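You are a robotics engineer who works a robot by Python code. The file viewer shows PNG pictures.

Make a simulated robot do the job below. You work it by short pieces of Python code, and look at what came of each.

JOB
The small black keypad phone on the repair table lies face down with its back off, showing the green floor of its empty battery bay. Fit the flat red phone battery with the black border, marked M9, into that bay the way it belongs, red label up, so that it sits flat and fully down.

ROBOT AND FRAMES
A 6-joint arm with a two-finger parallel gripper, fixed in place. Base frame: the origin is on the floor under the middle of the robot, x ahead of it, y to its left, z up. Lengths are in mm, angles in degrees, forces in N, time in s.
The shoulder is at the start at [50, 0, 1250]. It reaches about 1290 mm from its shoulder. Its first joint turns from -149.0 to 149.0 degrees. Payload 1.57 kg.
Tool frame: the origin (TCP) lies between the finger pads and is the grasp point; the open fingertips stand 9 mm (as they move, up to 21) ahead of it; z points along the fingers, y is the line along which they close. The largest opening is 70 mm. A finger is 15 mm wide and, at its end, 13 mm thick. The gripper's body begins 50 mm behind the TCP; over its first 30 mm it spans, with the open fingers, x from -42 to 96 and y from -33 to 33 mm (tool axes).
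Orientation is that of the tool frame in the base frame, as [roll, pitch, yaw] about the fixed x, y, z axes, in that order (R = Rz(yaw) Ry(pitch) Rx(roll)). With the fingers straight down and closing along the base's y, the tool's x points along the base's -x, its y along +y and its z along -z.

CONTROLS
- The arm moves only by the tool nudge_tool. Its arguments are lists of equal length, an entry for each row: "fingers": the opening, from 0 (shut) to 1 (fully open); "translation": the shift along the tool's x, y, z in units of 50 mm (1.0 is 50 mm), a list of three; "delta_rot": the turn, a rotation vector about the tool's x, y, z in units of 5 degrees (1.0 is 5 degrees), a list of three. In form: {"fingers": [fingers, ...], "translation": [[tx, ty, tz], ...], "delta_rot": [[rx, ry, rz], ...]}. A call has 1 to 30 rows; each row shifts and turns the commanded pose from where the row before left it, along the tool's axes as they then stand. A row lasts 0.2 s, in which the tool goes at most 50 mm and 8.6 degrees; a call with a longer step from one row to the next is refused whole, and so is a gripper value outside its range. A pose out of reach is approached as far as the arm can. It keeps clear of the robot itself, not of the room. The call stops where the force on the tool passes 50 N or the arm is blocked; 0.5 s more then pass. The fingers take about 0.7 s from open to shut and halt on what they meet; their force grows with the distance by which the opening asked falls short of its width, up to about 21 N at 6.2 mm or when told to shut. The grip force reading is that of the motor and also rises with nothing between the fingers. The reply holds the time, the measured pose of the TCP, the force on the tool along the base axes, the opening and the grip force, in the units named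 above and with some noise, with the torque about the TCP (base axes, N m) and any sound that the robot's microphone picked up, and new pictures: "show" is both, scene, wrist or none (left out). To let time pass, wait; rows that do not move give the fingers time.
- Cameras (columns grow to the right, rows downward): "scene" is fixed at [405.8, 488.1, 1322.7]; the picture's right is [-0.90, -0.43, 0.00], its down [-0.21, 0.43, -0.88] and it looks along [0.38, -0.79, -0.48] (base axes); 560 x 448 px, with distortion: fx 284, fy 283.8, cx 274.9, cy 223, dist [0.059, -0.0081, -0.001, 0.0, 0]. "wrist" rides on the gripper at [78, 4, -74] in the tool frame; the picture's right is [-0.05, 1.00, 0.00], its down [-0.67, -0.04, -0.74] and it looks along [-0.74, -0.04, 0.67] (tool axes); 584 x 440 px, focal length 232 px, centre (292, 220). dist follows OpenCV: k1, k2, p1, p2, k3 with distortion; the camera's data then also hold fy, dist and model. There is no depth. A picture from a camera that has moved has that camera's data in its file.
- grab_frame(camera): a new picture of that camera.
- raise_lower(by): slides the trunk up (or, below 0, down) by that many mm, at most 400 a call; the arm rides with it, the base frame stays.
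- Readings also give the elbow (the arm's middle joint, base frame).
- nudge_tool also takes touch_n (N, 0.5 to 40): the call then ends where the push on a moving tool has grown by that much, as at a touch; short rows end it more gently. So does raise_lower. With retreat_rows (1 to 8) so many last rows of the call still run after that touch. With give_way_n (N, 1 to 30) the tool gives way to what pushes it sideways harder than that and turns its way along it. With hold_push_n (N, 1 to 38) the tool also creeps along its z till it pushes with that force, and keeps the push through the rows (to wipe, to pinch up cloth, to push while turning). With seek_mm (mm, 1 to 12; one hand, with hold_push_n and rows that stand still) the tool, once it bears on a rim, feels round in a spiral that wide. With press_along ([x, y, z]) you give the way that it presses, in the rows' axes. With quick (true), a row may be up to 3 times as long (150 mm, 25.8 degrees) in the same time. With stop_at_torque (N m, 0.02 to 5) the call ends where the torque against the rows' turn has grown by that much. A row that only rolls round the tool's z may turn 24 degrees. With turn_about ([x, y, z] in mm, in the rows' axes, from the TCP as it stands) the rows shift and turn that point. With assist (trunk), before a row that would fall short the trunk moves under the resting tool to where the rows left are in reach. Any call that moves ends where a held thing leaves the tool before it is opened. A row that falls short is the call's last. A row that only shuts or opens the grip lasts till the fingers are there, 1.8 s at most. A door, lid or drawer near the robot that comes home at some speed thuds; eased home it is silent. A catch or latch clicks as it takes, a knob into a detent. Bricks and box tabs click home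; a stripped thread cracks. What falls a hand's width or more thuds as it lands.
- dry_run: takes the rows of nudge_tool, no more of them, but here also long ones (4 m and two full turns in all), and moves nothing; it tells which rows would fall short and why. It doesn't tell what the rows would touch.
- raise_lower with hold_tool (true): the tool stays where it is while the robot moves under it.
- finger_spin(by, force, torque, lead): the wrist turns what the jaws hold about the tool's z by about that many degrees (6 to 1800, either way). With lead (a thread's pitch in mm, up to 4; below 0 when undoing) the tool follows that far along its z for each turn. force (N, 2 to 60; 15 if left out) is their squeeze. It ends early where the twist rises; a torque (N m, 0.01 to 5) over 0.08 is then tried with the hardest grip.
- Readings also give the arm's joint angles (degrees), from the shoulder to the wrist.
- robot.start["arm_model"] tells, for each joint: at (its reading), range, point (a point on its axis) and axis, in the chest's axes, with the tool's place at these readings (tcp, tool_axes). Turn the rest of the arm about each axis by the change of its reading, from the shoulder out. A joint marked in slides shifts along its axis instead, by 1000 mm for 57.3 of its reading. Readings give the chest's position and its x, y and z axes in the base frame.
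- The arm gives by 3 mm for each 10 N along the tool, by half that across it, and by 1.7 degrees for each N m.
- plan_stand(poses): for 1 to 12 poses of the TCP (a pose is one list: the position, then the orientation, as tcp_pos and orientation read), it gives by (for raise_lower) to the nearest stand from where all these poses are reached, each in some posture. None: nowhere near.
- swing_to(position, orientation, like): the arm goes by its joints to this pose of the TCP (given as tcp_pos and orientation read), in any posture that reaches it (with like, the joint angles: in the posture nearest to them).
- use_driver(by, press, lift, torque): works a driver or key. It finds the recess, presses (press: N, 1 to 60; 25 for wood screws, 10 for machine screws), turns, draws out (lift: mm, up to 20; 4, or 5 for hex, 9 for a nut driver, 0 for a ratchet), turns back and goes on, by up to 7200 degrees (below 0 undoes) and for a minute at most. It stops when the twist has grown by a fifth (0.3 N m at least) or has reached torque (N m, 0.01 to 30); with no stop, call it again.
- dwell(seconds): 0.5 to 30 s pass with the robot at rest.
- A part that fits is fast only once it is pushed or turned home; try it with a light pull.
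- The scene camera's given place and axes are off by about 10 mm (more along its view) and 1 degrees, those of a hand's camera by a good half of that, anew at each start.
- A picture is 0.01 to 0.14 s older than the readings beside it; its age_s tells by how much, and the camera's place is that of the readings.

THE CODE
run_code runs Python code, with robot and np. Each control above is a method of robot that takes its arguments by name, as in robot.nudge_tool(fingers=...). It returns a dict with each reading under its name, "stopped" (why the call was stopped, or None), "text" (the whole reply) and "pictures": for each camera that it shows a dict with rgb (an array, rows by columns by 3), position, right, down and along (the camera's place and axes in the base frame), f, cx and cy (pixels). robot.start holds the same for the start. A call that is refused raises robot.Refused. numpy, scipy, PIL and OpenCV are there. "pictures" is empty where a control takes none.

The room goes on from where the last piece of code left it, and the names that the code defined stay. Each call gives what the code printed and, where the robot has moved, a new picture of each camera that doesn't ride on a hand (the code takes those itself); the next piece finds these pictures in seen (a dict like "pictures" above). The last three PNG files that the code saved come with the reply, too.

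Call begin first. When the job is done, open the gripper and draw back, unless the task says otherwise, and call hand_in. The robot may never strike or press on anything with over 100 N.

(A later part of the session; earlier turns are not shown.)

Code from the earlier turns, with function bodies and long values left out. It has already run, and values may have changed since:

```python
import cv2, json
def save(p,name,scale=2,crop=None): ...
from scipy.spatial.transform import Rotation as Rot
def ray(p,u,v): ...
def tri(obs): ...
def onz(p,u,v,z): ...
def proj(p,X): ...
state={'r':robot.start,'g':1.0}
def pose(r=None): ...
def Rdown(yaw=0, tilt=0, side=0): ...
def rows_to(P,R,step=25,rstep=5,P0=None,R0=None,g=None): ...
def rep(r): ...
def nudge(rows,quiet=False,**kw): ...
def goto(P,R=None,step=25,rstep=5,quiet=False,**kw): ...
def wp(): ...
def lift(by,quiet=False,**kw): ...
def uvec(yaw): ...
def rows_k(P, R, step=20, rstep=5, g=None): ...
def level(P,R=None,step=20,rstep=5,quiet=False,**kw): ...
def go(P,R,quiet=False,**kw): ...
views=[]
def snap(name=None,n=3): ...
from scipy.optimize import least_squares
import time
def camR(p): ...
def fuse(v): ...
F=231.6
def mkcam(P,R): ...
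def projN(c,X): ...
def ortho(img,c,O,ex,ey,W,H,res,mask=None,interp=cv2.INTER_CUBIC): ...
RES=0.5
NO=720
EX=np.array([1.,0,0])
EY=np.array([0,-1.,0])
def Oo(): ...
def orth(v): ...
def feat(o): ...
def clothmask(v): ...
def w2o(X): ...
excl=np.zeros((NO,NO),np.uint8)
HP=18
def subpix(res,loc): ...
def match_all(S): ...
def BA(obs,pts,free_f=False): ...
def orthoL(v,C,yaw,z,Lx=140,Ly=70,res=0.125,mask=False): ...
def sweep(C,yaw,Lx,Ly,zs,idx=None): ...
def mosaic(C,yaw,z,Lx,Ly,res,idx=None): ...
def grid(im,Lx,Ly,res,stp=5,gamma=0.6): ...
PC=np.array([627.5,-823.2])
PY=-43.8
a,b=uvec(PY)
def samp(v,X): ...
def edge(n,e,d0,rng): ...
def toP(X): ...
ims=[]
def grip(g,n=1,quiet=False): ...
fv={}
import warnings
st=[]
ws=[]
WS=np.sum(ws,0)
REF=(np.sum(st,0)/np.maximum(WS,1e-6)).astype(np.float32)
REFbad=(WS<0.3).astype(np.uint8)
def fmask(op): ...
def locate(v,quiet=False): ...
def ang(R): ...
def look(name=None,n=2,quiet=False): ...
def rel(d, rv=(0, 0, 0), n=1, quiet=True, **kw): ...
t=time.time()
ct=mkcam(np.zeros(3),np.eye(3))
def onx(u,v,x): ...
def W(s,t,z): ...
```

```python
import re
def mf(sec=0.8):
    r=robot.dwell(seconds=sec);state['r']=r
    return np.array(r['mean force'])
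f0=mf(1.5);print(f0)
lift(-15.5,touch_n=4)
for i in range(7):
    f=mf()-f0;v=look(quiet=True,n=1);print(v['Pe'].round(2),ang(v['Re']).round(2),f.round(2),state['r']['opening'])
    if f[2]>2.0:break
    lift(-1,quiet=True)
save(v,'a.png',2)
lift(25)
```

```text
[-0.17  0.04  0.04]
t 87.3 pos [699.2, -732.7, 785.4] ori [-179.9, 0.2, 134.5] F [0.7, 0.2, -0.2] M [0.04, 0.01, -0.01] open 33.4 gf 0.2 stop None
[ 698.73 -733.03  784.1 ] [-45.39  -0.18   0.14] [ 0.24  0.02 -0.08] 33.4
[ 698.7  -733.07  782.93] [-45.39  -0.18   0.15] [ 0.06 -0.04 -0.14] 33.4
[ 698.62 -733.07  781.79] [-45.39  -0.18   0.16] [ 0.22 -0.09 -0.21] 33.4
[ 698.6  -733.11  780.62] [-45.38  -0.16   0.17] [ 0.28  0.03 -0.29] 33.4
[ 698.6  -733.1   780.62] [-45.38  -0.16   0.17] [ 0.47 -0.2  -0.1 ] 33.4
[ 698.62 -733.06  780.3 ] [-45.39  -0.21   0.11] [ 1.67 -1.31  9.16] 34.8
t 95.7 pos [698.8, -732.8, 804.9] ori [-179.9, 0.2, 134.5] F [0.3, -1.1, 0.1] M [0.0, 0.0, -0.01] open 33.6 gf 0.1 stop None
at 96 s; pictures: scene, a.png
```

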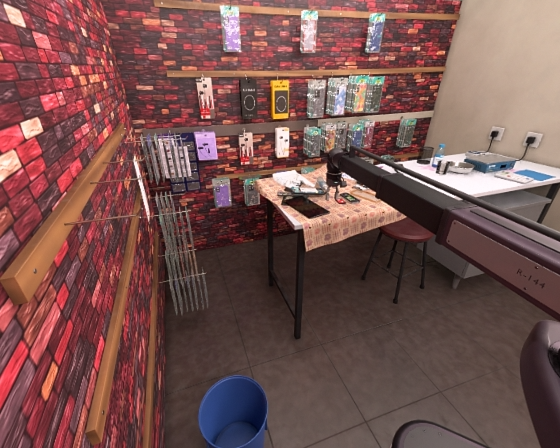

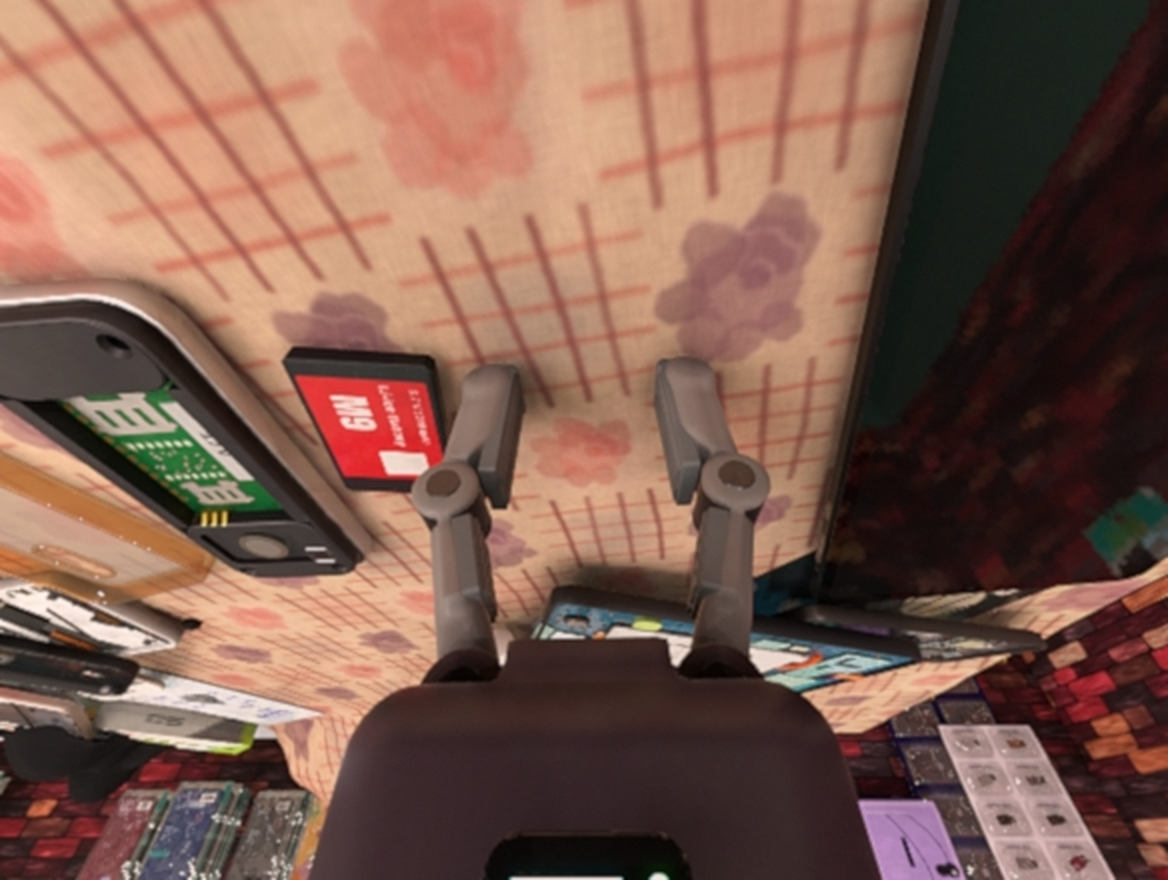

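```python
def edge2(C3,n,e,d0,rng,chan,w=2.5,idx=None):
    out=[];ds=np.arange(d0-w,d0+w,0.05)
    for i,v in enumerate(views):
        X=C3+ds[None,:,None]*n+np.linspace(*rng,12)[:,None,None]*e
        o,m=samp(v,X)
        if m.min()==0:continue
        g=chan(o.mean(0));gr=np.gradient(cv2.GaussianBlur(g[None],(0,0),3)[0]);k=np.argmax(gr)
        lo=max(k-14,0);hi=min(k+15,len(ds));wv=np.clip(gr[lo:hi],0,None)**2;dd=(ds[lo:hi]*wv).sum()/wv.sum()
        c=v['cam']['position']-C3;out.append((i,dd,(c@n-dd)/c[2]))
    return np.array(out)
BC=np.array([666.0,-782.5]);BY=-52.6;aB,bB=uvec(BY);CB=np.array([*BC,765.7])
for nm,n,e,d0,rng in [('+t f',bB,aB,17,(12,22)),('+t n',bB,aB,17,(-22,-12)),('-t f',-bB,aB,17,(12,22)),('-t n',-bB,aB,17,(-22,-12)),('far',aB,bB,26.5,(-10,10)),('near',-aB,bB,26.5,(-10,10))]:
    o=edge2(CB,n,e,d0,rng,lambda p:p[:,0]);o=o[o[:,2]<-0.05]
    print(nm,len(o),np.median(o[:,1]).round(2),[(round(d,2),round(s,2)) for i,d,s in o[np.argsort(o[:,2])].tolist()])
a,b=uvec(-43.45);C3=np.array([*PC,773.])
for nm,n,e,d0,rng,ch in [('rail -t f',-b,a,17.3,(10,20),lambda p:p[:,0]),('rail -t n',-b,a,17.3,(-20,-10),lambda p:p[:,0])]:
    o=edge2(C3,n,e,d0,rng,ch,1.5);o=o[o[:,2]<-0.3]
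    print(nm,len(o),np.median(o[:,1]).round(2),[(round(d,2),round(s,2)) for i,d,s in o[np.argsort(o[:,2])].tolist()])
```

```text
+t f 12 17.4 [(17.16, -0.89), (17.17, -0.69), (17.25, -0.63), (17.26, -0.63), (17.27, -0.57), (17.35, -0.52), (17.46, -0.38), (17.55, -0.32), (17.59, -0.27), (17.51, -0.26), (17.62, -0.16), (17.69, -0.14)]
+t n 12 17.42 [(17.22, -0.89), (17.22, -0.69), (17.28, -0.63), (17.27, -0.57), (17.33, -0.52), (17.43, -0.4), (17.41, -0.38), (17.52, -0.32), (17.56, -0.27), (17.48, -0.26), (17.57, -0.16), (17.6, -0.14)]
-t f 8 17.2 [(17.22, -0.52), (17.13, -0.48), (17.15, -0.36), (17.32, -0.36), (17.17, -0.19), (17.16, -0.17), (17.23, -0.16), (17.27, -0.11)]
-t n 8 17.18 [(17.17, -0.52), (16.95, -0.48), (17.05, -0.36), (17.32, -0.36), (17.19, -0.19), (17.16, -0.17), (17.32, -0.16), (17.27, -0.11)]
far 13 26.39 [(25.91, -1.1), (26.3, -0.66), (26.31, -0.66), (26.26, -0.66), (26.45, -0.66), (26.35, -0.62), (26.35, -0.61), (26.39, -0.52), (26.41, -0.5), (26.58, -0.42), (26.73, -0.21), (26.63, -0.18), (26.82, -0.13)]
near 7 25.89 [(26.11, -1.31), (25.43, -0.85), (25.58, -0.8), (25.67, -0.66), (25.91, -0.29), (26.01, -0.25), (25.89, -0.2)]
rail -t f 13 17.46 [(17.29, -1.07), (17.13, -0.96), (17.46, -0.86), (17.51, -0.82), (17.44, -0.75), (17.22, -0.72), (17.46, -0.49), (17.46, -0.48), (17.55, -0.47), (17.49, -0.44), (17.45, -0.44), (17.53, -0.41), (17.63, -0.32)]
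rail -t n 14 17.47 [(17.25, -1.07), (17.23, -0.96), (17.33, -0.86), (17.53, -0.82), (17.43, -0.75), (17.23, -0.72), (17.45, -0.56), (17.49, -0.49), (17.52, -0.48), (17.61, -0.47), (17.52, -0.44), (17.38, -0.44), (17.48, -0.41), (17.61, -0.32)]
at 96 s; pictures: none, as the robot has not moved
```

```python
def Rz(y): return Rot.from_euler('z',y,degrees=True).as_matrix()
a,b=uvec(-43.45)
BAY0=np.array([*PC,767.4])+a*1.0+b*0.62;BAYR0=Rz(-43.45)
BAT0=CB+aB*0.3+bB*0.05;BATR0=Rz(-52.6)
def mktemp(C,R,xs,ys,res=0.3,idx=None):
    X,Y=np.meshgrid(np.arange(xs[0],xs[1],res),np.arange(ys[0],ys[1],res));Q=np.stack([X,Y,0*X],-1)
    st=[]
    for v in views:
        o,m=samp(v,C+Q@R.T);o[m==0]=np.nan;st.append(o)
    return dict(Q=Q,T=np.nanmedian(st,0).astype(np.float32))
TB=mktemp(BAT0,BATR0,(-24.5,24.5),(-16.4,16.4))
TF=mktemp(BAY0,BAYR0,(-24,23),(-15,14))
TS=mktemp(BAY0+[0,0,5.4],BAYR0,(31,58),(-19,19))
def track(v,tp,C,R,dof=3,off=0,sel=None,wide=True):
    Q=tp['Q']+np.array([0,0,off]);T=tp['T']
    def unp(x):
        if dof==3: return C+R@np.array([x[0],x[1],0]),R@Rz(x[2])
        return C+R@np.array([x[0],x[1],x[3]]),R@Rot.from_rotvec(np.radians([x[4],x[5],x[2]])).as_matrix()
    x=np.zeros(dof)
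    for sg in ((8,3,1.2) if wide else (3,1.2)):
        c,r=unp(x);_,m=samp(v,c+Q@r.T);m=cv2.erode(m,np.ones((5,5)),borderValue=255)>0
        if sel is not None:m&=sel(Q)
        mfl=m.astype(np.float32)[...,None]
        def bl(o):
            return (cv2.GaussianBlur(o*mfl,(0,0),sg)/np.maximum(cv2.GaussianBlur(mfl,(0,0),sg),1e-3)[...,None])
        def nm(o):
            o=bl(o)[m][:,:2];return ((o-o.mean(0))/o.std(0)).ravel()
        Tn=nm(T)
        def fun(x):
            c,r=unp(x);return nm(samp(v,c+Q@r.T)[0])-Tn
        def jac(x):
            return np.stack([(fun(x+h)-fun(x-h))/0.2 for h in np.eye(dof)*0.1],1)
        s=least_squares(fun,x,jac=jac,loss='soft_l1',f_scale=0.3,max_nfev=25);x=s.x
    c,r=unp(x);return c,r,float(np.sqrt(np.mean(s.fun**2))),float(m.mean())
def eul(R): return Rot.from_matrix(R).as_euler('ZYX',degrees=True).round(2)
def fine(P,R=None,tol=0.45,n=6,zt=0.5,quiet=False):
    for i in range(n):
        v=look(quiet=True,n=1);d=np.array(P)-v['Pe']
        rv=np.zeros(3) if R is None else np.degrees(Rot.from_matrix(R@v['Re'].T).as_rotvec())
        if np.linalg.norm(d[:2])<tol and abs(d[2])<zt and np.linalg.norm(rv)<0.35:break
        if i==n-1:break
        if np.linalg.norm(d[:2])>=tol or np.linalg.norm(rv)>=0.35:
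            if np.linalg.norm(rv)<0.35: rv=rv*0
            rel([d[0],d[1],0],rv)
        if abs(d[2])>=zt: lift(float(d[2]),quiet=True)
    if not quiet: print('fine',i,v['Pe'].round(2),ang(v['Re']).round(2),'err',d.round(2))
    return v
grip(0.87)
go([*BAT0[:2],800],Rdown(-142.6))
v=fine([*BAT0[:2],795],Rdown(-142.6),tol=0.8,zt=1.5)
c,r_,e,m=track(v,TB,BAT0,BATR0);print(c-BAT0,eul(r_),e,m)
c,r_,e,m=track(v,TB,BAT0,BATR0,6);print(c-BAT0,eul(r_),e,m)
c,r_,e,m=track(v,TF,BAY0,BAYR0);print(c-BAY0,eul(r_),e,m)
save(v,'a.png',2)
```

```text
t 96.5 pos [698.9, -733.1, 803.4] ori [-179.8, 0.3, 135.1] F [-0.5, 0.2, 0.1] M [-0.03, -0.03, 0.0] open 60.7 gf 0.1 stop None
t 101.5 pos [665.2, -782.2, 800.5] ori [-179.8, 0.0, 37.3] F [-0.3, 0.0, 0.4] M [-0.02, 0.03, 0.03] open 60.7 gf 0.0 stop None
fine 1 [ 666.   -782.58  794.24] [-1.4262e+02  3.0000e-02  1.8000e-01] err [ 0.22 -0.13  0.76]
[-0.10513533 -0.0549208   0.        ] [-52.68   0.     0.  ] 0.6975041031837463 1.0
[1.37355823 0.41607978 5.75784642] [-50.43  16.47   3.91] 0.7211340665817261 1.0
[-0.1583594  -0.03224336  0.        ] [-43.45   0.     0.  ] 0.4983607530593872 1.0
at 102 s; pictures: scene, a.png
```

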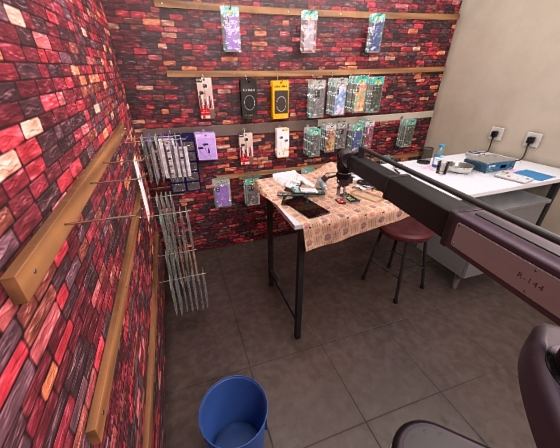

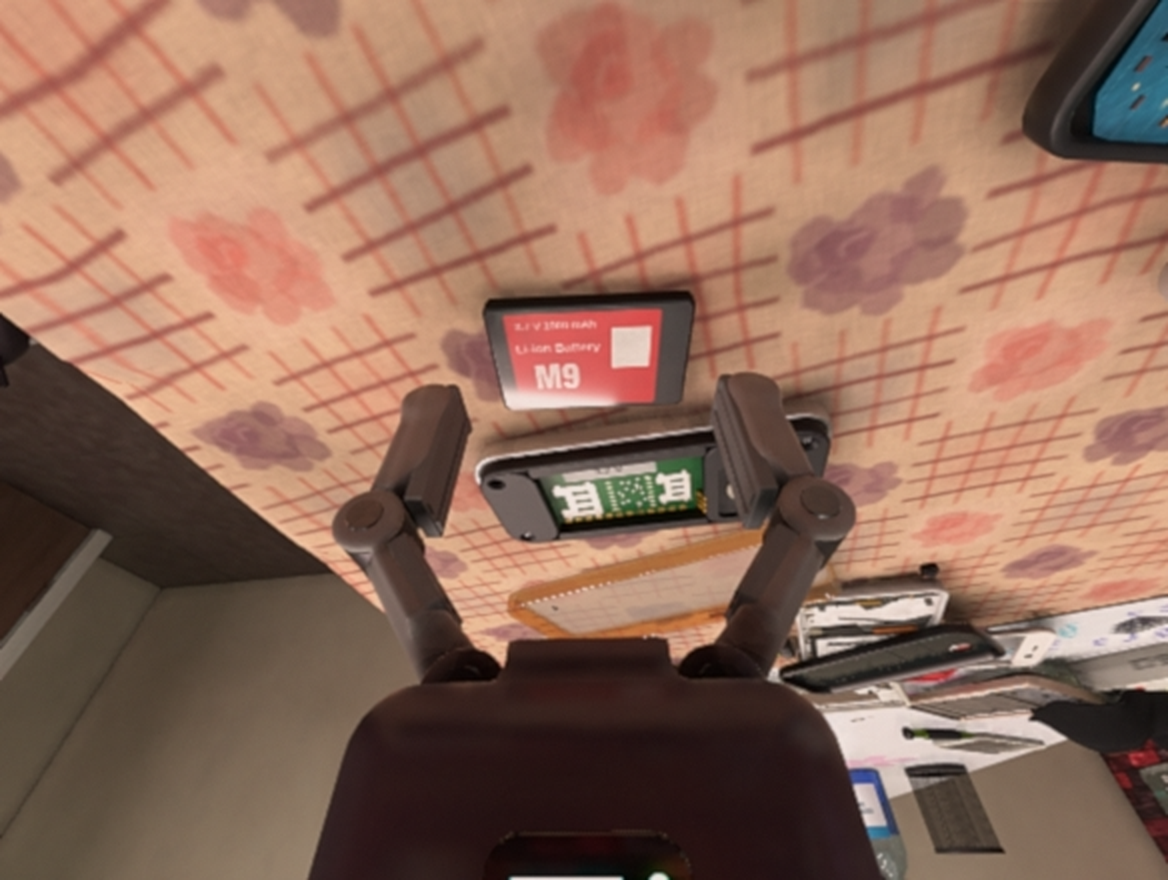

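```python
def track(v,tp,C,R,dof=3,sel=None,wide=True):
    Q=tp['Q'];T=tp['T']
    def unp(x):
        if dof==3: return C+R@np.array([x[0],x[1],0]),R@Rz(x[2])
        return C+R@np.array([x[0],x[1],x[3]]),R@Rot.from_rotvec(np.radians([x[4],x[5],x[2]])).as_matrix()
    x=np.zeros(dof)
    for sg in ((7,3.5,1.8) if wide else (3.5,1.8)):
        c,r=unp(x);_,m=samp(v,c+Q@r.T);m=cv2.erode(m,np.ones((5,5)),borderValue=255)>0
        if sel is not None:m&=sel(Q)
        mfl=m.astype(np.float32)
        def bl(o,s): return cv2.GaussianBlur(o*mfl,(0,0),s)/np.maximum(cv2.GaussianBlur(mfl,(0,0),s),1e-3)
        def nm(o):
            g=np.ascontiguousarray(0.299*o[...,0]+0.587*o[...,1]+0.114*o[...,2]).astype(np.float32);d=bl(g,sg)-bl(g,sg*3)
            s_=np.sqrt(bl(d*d,sg*5)+0.15*np.mean(d[m]**2));return (d/s_)[m]
        Tn=nm(T)
        def fun(x):
            c,r=unp(x);f=nm(samp(v,c+Q@r.T)[0])-Tn
            return f if dof==3 else np.concatenate([f,x[3:]*0.3])
        def jac(x):
            return np.stack([(fun(x+h)-fun(x-h))/0.2 for h in np.eye(dof)*0.1],1)
        s=least_squares(fun,x,jac=jac,loss='soft_l1',f_scale=0.3,max_nfev=25);x=s.x
    c,r=unp(x);return c,r,round(float(np.sqrt(np.mean(s.fun**2))),2),round(float(m.mean()),2)
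for vv in (v,views[0],views[9]):
    c,r_,e,m=track(vv,TB,BAT0,BATR0,6);print((c-BAT0).round(2),eul(r_),e,m)
v=fine([*BAT0[:2],778.0],None,tol=1.0,zt=0.6)
print(mf())
grip(55/70);grip(48.5/70,3)
print(mf())
v=look('a.png')
c,r_,e,m=track(v,TB,BAT0,BATR0,6);print((c-BAT0).round(2),eul(r_),e,m)
```

```text
[-0.38 -0.24 -0.5 ] [-52.57  -0.29  -0.62] 0.32 1.0
[-0.06  0.06  0.16] [-52.55   0.12  -0.15] 0.12 1.0
[ 0.13 -0.01 -0.15] [-52.53   0.18   0.06] 0.17 1.0
fine 1 [ 665.77 -782.41  778.15] [-1.4261e+02  6.0000e-02  1.7000e-01] err [ 0.45 -0.3  -0.15]
[ 0.1  -0.33  0.03]
t 104.6 pos [666.2, -781.0, 778.0] ori [-179.8, 0.0, 37.4] F [0.3, -0.2, 1.6] M [0.0, 0.03, -0.02] open 54.8 gf 0.0 stop None
t 105.6 pos [666.6, -782.1, 778.5] ori [-179.8, 0.0, 37.4] F [0.6, -0.4, 1.9] M [-0.05, 0.0, 0.01] open 53.1 gf 13.9 stop None
[ 0.15 -0.06  1.78]
  loc [ 666.51 -782.    779.21] yaw/tilt/side [-1.426e+02  4.000e-02  1.400e-01] n 311 rms 0.064 read-loc [ 0.1 -0.1 -0.7]
[-0.72  0.37 -0.52] [-5.25e+01  2.00e-02 -8.00e-02] 0.5 0.93
at 106 s; pictures: scene, a.png
```

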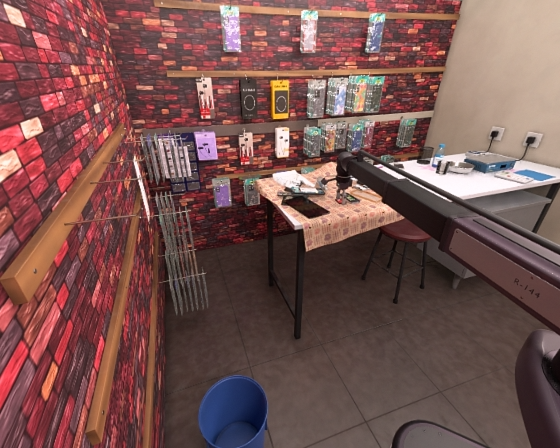

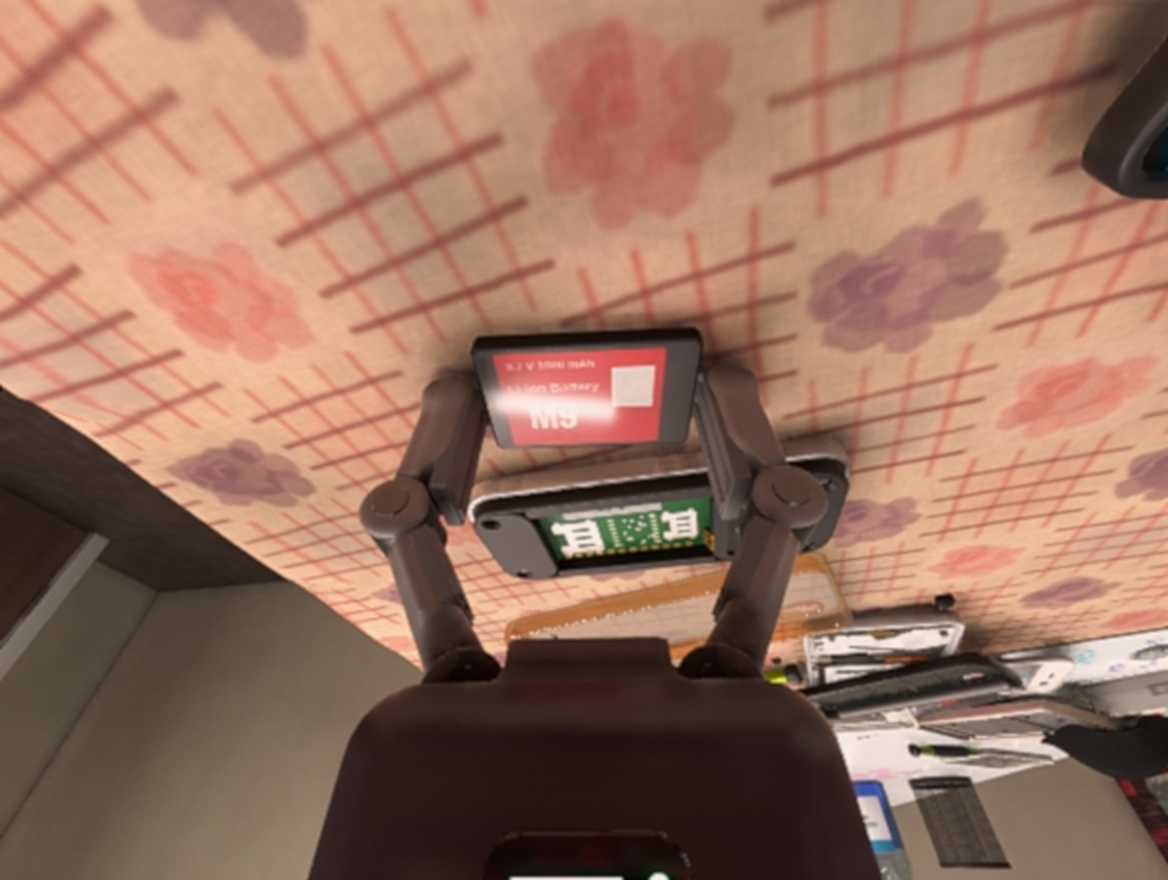

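```python
zg=v['Pe'][2]
Rh=v['Re'].T@r_;Ch=v['Re'].T@(c-v['Pe'])
lift(8)
v=look()
c,r_,e,m=track(v,TB,v['Pe']+v['Re']@Ch,v['Re']@Rh,6);print(c.round(2),eul(r_),e,m)
save(v,'a.png',2)
if c[2]>770 and abs(eul(r_)[1:]).max()<4:
    level(W(-3,86,0),Rdown(-135),step=6,rstep=2)
    v=look()
    lift(float(zg+2.5-v['Pe'][2]))
    for i in range(6):
        f=mf();v=look(quiet=True,n=1);print(v['Pe'].round(2),f)
        if f[2]>1.0 or v['Pe'][2]<zg-0.3:break
        lift(-1,quiet=True)
    save(v,'b.png',2)
```

```text
t 107.1 pos [666.8, -782.1, 786.3] ori [-179.8, 0.0, 37.4] F [0.0, -0.1, -0.6] M [-0.02, -0.03, 0.03] open 53.1 gf 13.6 stop None
  loc [ 666.4  -782.04  786.71] yaw/tilt/side [-1.426e+02  5.000e-02  1.700e-01] n 333 rms 0.067 read-loc [ 0.4 -0.1 -0.4]
[ 665.39 -782.37  772.68] [-52.53   0.06  -0.2 ] 0.5 0.93
t 108.4 pos [684.8, -758.8, 785.8] ori [-179.9, 0.0, 44.6] F [0.0, -0.1, -1.2] M [-0.04, 0.02, 0.01] open 53.1 gf 13.5 stop None
  loc [ 684.43 -759.63  786.4 ] yaw/tilt/side [-1.3523e+02 -4.0000e-02  1.6000e-01] n 301 rms 0.076 read-loc [ 0.4  0.8 -0.6]
t 109.0 pos [683.8, -758.6, 781.3] ori [-179.9, -0.1, 44.6] F [0.3, -0.9, -0.2] M [-0.02, 0.04, 0.01] open 53.1 gf 14.0 stop None
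[ 684.07 -759.95  782.26] [-0.31  0.11 -0.32]
[ 684.01 -759.94  781.12] [-0.14 -0.15 -0.25]
[ 684.02 -760.02  779.97] [-0.22 -0.18 -0.46]
[ 683.89 -759.89  779.23] [ 0.42 -0.11  3.93]
at 114 s; pictures: scene, a.png, b.png
```

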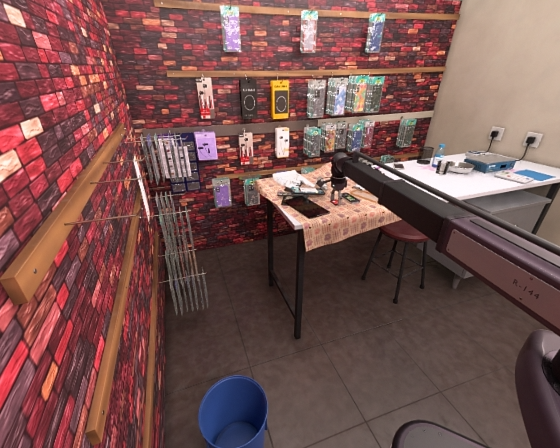

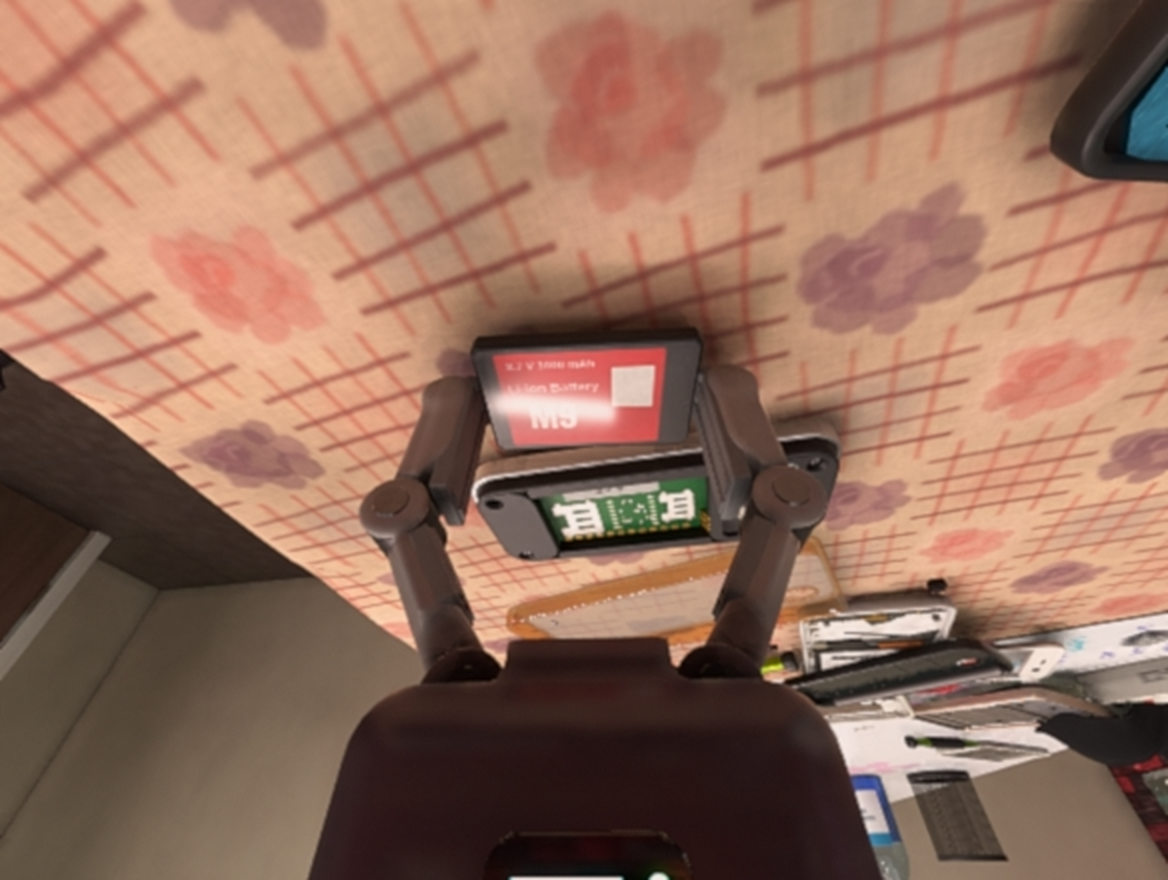

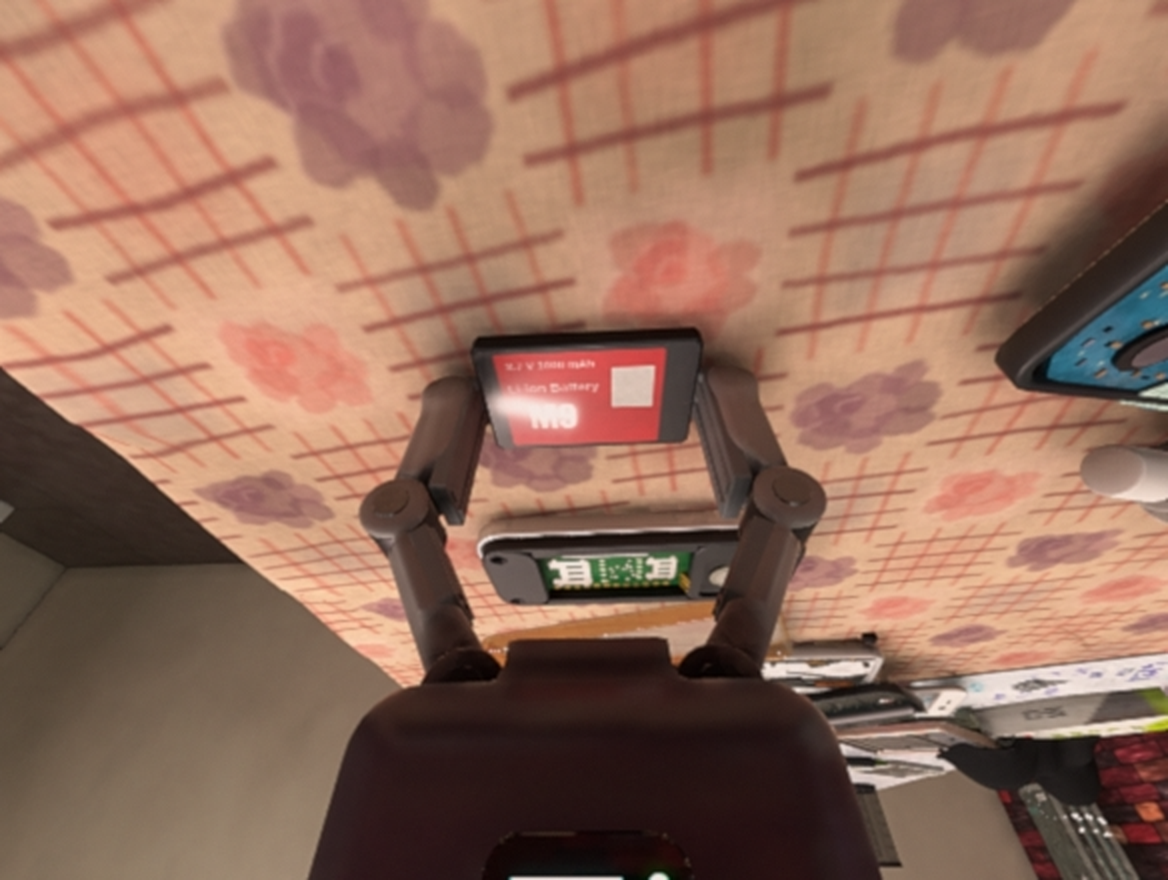

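```python
Bc=v['Pe']+v['Re']@Ch;Br=v['Re']@Rh
lift(0.6,quiet=True)
grip(0.87,2)
lift(25)
Bc[2]=765.7;Br=Rz(eul(Br)[0])
go([*(Bc-Br[:,0]*0)[:2],803],Rdown(-45))
grip(0.62)
v=look('a.png')
Bc,Br,e,m=track(v,TB,Bc,Br);print(Bc.round(2),eul(Br),e,m)
c,r_,e,m=track(v,TF,BAY0,BAYR0);print(c-BAY0,eul(r_),e,m)
G=Bc-Br[:,0]*13
v=fine([G[0],G[1],792],Rdown(eul(Br)[0]),tol=0.6,zt=1.5)
Bc,Br,e,m=track(v,TB,Bc,Br);print(Bc.round(2),eul(Br),e,m)
save(v,'b.png',2)
```

```text
t 115.3 pos [685.0, -758.3, 780.2] ori [-179.9, -0.1, 44.6] F [0.1, -0.6, 0.4] M [-0.02, 0.02, -0.02] open 60.4 gf 0.1 stop None
t 116.1 pos [684.5, -759.4, 805.0] ori [-179.9, -0.1, 44.6] F [1.2, -0.4, -0.1] M [0.03, 0.02, -0.01] open 60.4 gf 0.0 stop None
t 120.3 pos [681.7, -760.6, 804.3] ori [-179.9, -0.1, 135.2] F [-0.2, -1.0, -0.8] M [-0.01, 0.01, 0.0] open 60.4 gf 0.0 stop None
t 120.8 pos [681.5, -760.7, 804.3] ori [-179.9, -0.1, 135.2] F [-0.5, 1.1, 0.3] M [0.0, -0.02, 0.01] open 43.6 gf 0.4 stop None
  loc [ 682.49 -760.97  804.5 ] yaw/tilt/side [-4.471e+01 -2.000e-02  6.000e-02] n 135 rms 0.035 read-loc [-1.   0.3 -0.2]
[ 683.6  -759.85  765.7 ] [-45.29   0.     0.  ] 0.13 1.0
[-0.01029757 -0.03464407  0.        ] [-43.41   0.     0.  ] 0.14 1.0
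fine 2 [ 674.72 -750.37  792.45] [-4.522e+01 -2.000e-02  5.000e-02] err [-0.26 -0.25 -0.45]
[ 683.63 -759.84  765.7 ] [-45.14   0.     0.  ] 0.18 1.0
at 123 s; pictures: scene, a.png, b.png
```

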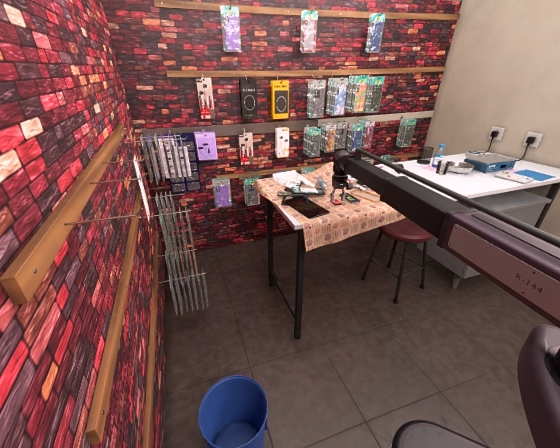

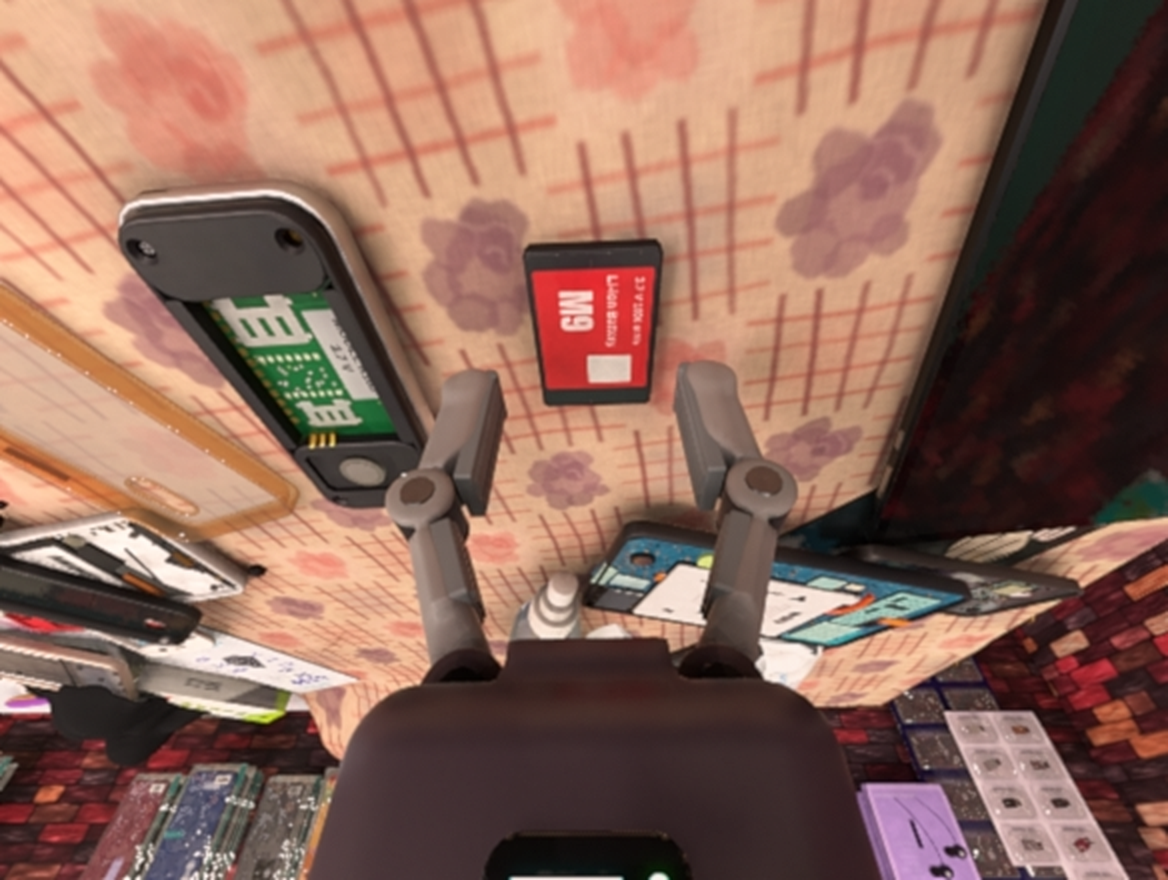

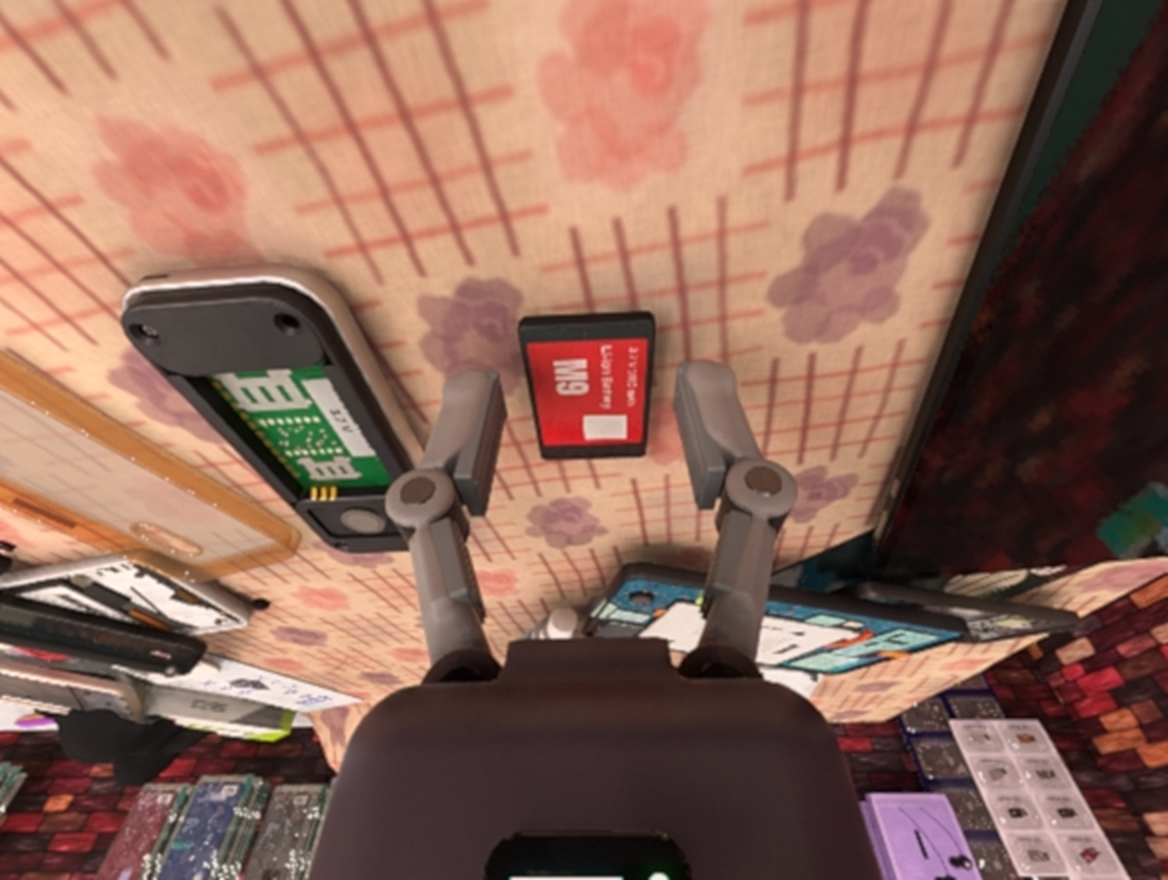

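```python
v=fine([G[0],G[1],782.9],None,tol=0.9,zt=0.4)
grip(37/70);v=look();grip(29/70,3)
print(mf())
v=look('a.png')
Bc,Br,e,m=track(v,TB,Bc,Br);print(Bc.round(2),eul(Br),e,m)
Rh=v['Re'].T@Br;Ch=v['Re'].T@(Bc-v['Pe']);print('in hand',Ch.round(2))
c,r_,e,m=track(v,TB,Bc,Br,6);print(c.round(2),eul(r_),e,m);Ch6=v['Re'].T@(c-v['Pe']);Rh6=v['Re'].T@r_
vg=v
lift(24)
v=look('b.png')
c,r_,e,m=track(v,TB,v['Pe']+v['Re']@Ch,v['Re']@Rh,6);print(c.round(2),eul(r_),e,m,'in hand',(v['Re'].T@(c-v['Pe'])).round(2),Ch6.round(2))
```

```text
fine 2 [ 674.98 -750.27  783.22] [-4.525e+01 -2.000e-02  8.000e-02] err [-0.53 -0.34 -0.32]
t 124.7 pos [675.9, -748.8, 781.6] ori [-179.8, 0.0, 134.7] F [1.2, -0.6, -0.3] M [-0.02, 0.01, -0.02] open 37.2 gf 0.0 stop None
  loc [ 674.87 -750.28  783.22] yaw/tilt/side [-4.524e+01 -1.000e-02  7.000e-02] n 142 rms 0.042 read-loc [ 1.   1.5 -1.6]
t 125.7 pos [675.8, -748.8, 781.8] ori [-179.8, 0.0, 134.7] F [-0.9, -1.0, 1.7] M [0.01, -0.05, 0.02] open 35.4 gf 19.7 stop None
[ 0.61 -0.25  2.12]
  loc [ 674.76 -750.29  783.41] yaw/tilt/side [-45.24  -0.06   0.06] n 141 rms 0.048 read-loc [ 1.   1.5 -1.6]
[ 683.63 -759.73  765.7 ] [-45.24   0.     0.  ] 0.18 0.92
in hand [-12.93  -0.34  17.73]
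[ 683.6  -759.7   765.74] [-45.23  -0.12  -0.07] 0.19 0.92
t 127.4 pos [675.1, -749.5, 807.1] ori [-179.8, 0.0, 134.7] F [-1.0, 0.0, -0.3] M [0.01, 0.0, 0.0] open 35.4 gf 18.9 stop None
  loc [ 675.05 -750.22  807.26] yaw/tilt/side [-4.526e+01 -1.000e-02  9.000e-02] n 161 rms 0.055 read-loc [ 0.   0.7 -0.2]
[ 683.85 -759.62  789.59] [-45.27  -0.05  -0.09] 0.18 0.92 in hand [-12.87  -0.34  17.67] [-12.89  -0.33  17.69]
at 127 s; pictures: scene, a.png, b.png
```

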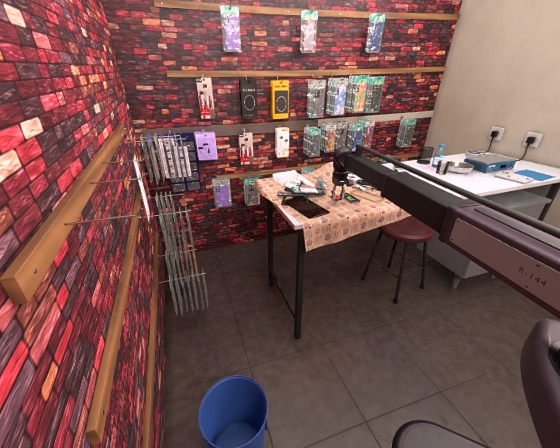

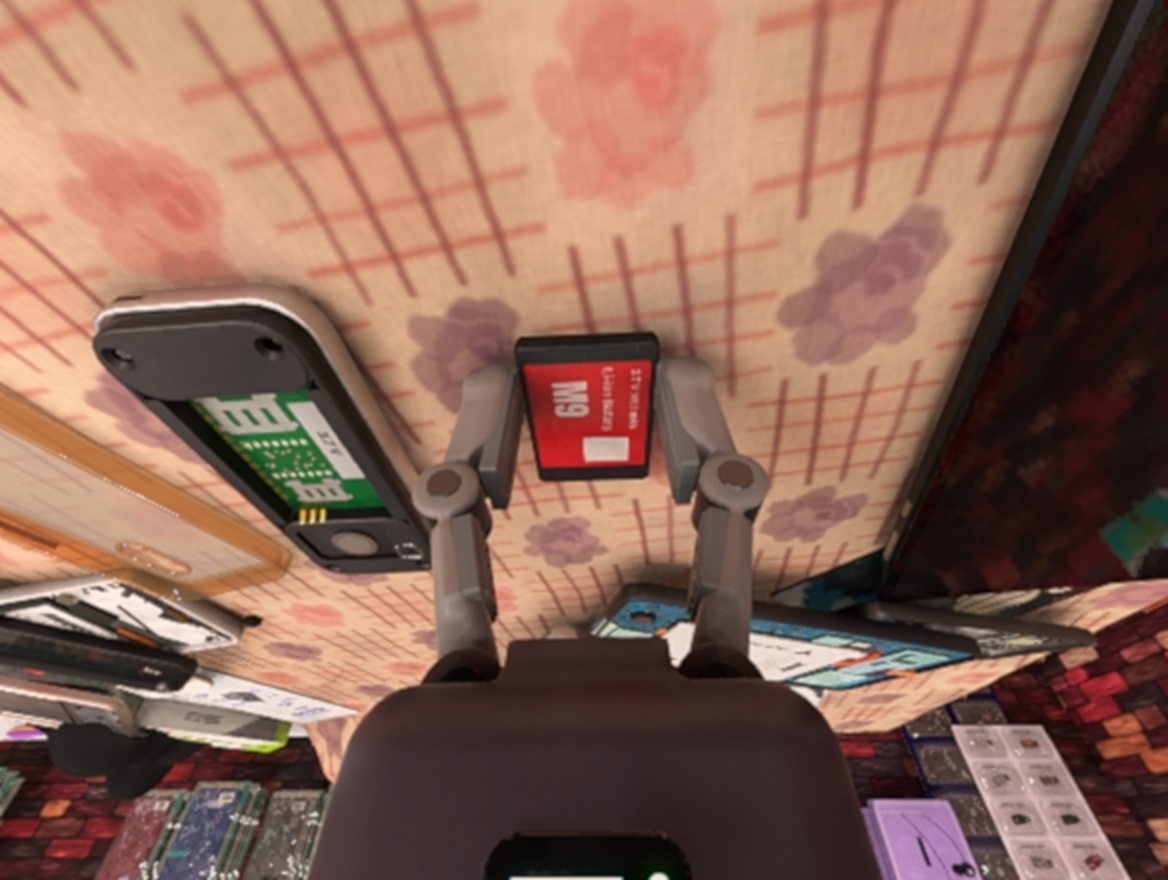

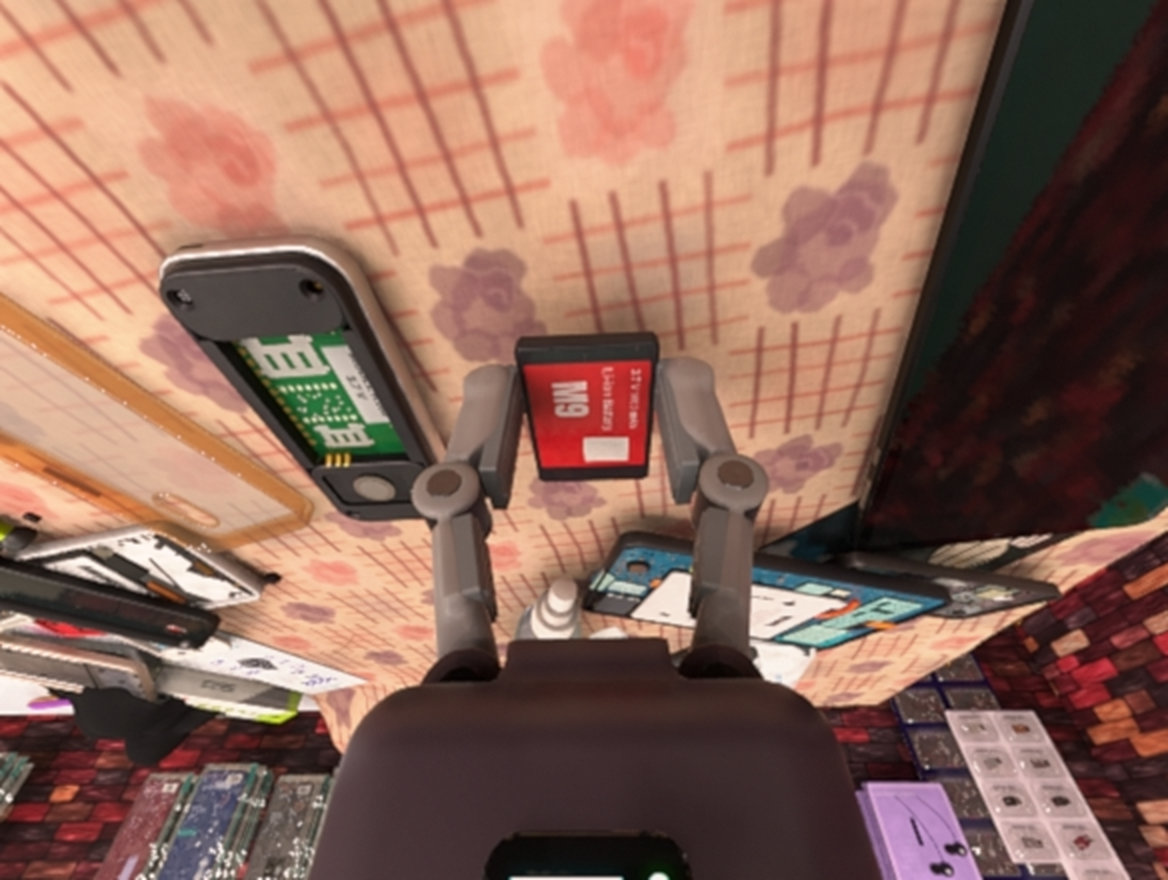

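```python
bay=dict(C=BAY0.copy(),R=BAYR0.copy())
def toB(X): 
    d=bay['R'].T@(np.asarray(X)-bay['C']);return d
HL=26.4
def status(name=None,tr=True,ph=True,n=2):
    global Ch,Rh
    v=look(name,n=n,quiet=True)
    c,r_=v['Pe']+v['Re']@Ch,v['Re']@Rh;e=0
    if tr:
        c,r_,e,m=track(v,TB,c,r_,6,wide=False)
    fb=toB(c+r_@[HL,0,-5.4]);rb=toB(c+r_@[-HL,0,-5.4])
    s='front bottom %s rear bottom %s ypr %s e %s slip %s'%(fb.round(2),rb.round(2),eul(bay['R'].T@r_),e,(v['Re'].T@(c-v['Pe'])-Ch).round(2))
    if ph:
        c2,r2,e2,m2=track(v,TN,bay['C']+[0,0,5.6],bay['R'],3,wide=False)
        s+=' | phone %s %s e %s'%(toB(c2)[:2].round(2),eul(bay['R'].T@r2)[0],e2)
    print(s);return v,c,r_
TN=mktemp(BAY0+[0,0,5.6],BAYR0,(-52,-29),(-24,24))
def tcp_for(fs,ft,fz,tilt):
    Rb=bay['R']@Rot.from_euler('y',tilt,degrees=True).as_matrix()
    c=bay['C']+bay['R']@np.array([fs,ft,fz])-Rb@np.array([HL,0,-5.4])
    Rt=Rb@Rh.T;return c-Rt@Ch,Rt
P,R=tcp_for(23.5,0,13,6);print(P,ang(R))
level(P,R,step=8,rstep=1.5)
v,c,r_=status('a.png')
v=fine(P,R,tol=0.5,zt=0.8)
v,c,r_=status('b.png')
```

```text
[ 619.30282163 -814.09119208  807.49714533] [-43.45508101   5.93532896   0.06193341]
t 130.0 pos [619.2, -814.3, 809.2] ori [-179.8, -6.1, 136.7] F [0.7, 0.5, -0.5] M [0.0, -0.06, -0.01] open 35.4 gf 18.9 stop None
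front bottom [24.1  -0.1  14.54] rear bottom [-28.41  -0.27  20.08] ypr [ 0.19  6.02 -0.19] e 0.17 slip [ 0.18  0.   -0.17] | phone [-1.21 -0.34] 0.37 e 0.54
fine 1 [ 619.56 -814.19  807.04] [-43.31   5.98   0.21] err [-0.25  0.1   0.46]
front bottom [23.63  0.12 12.69] rear bottom [-28.88  -0.    18.17] ypr [ 0.14  5.95 -0.28] e 0.17 slip [ 0.13  0.01 -0.12] | phone [-1.3  -0.43] 0.21 e 0.54
at 131 s; pictures: scene, a.png, b.png
```

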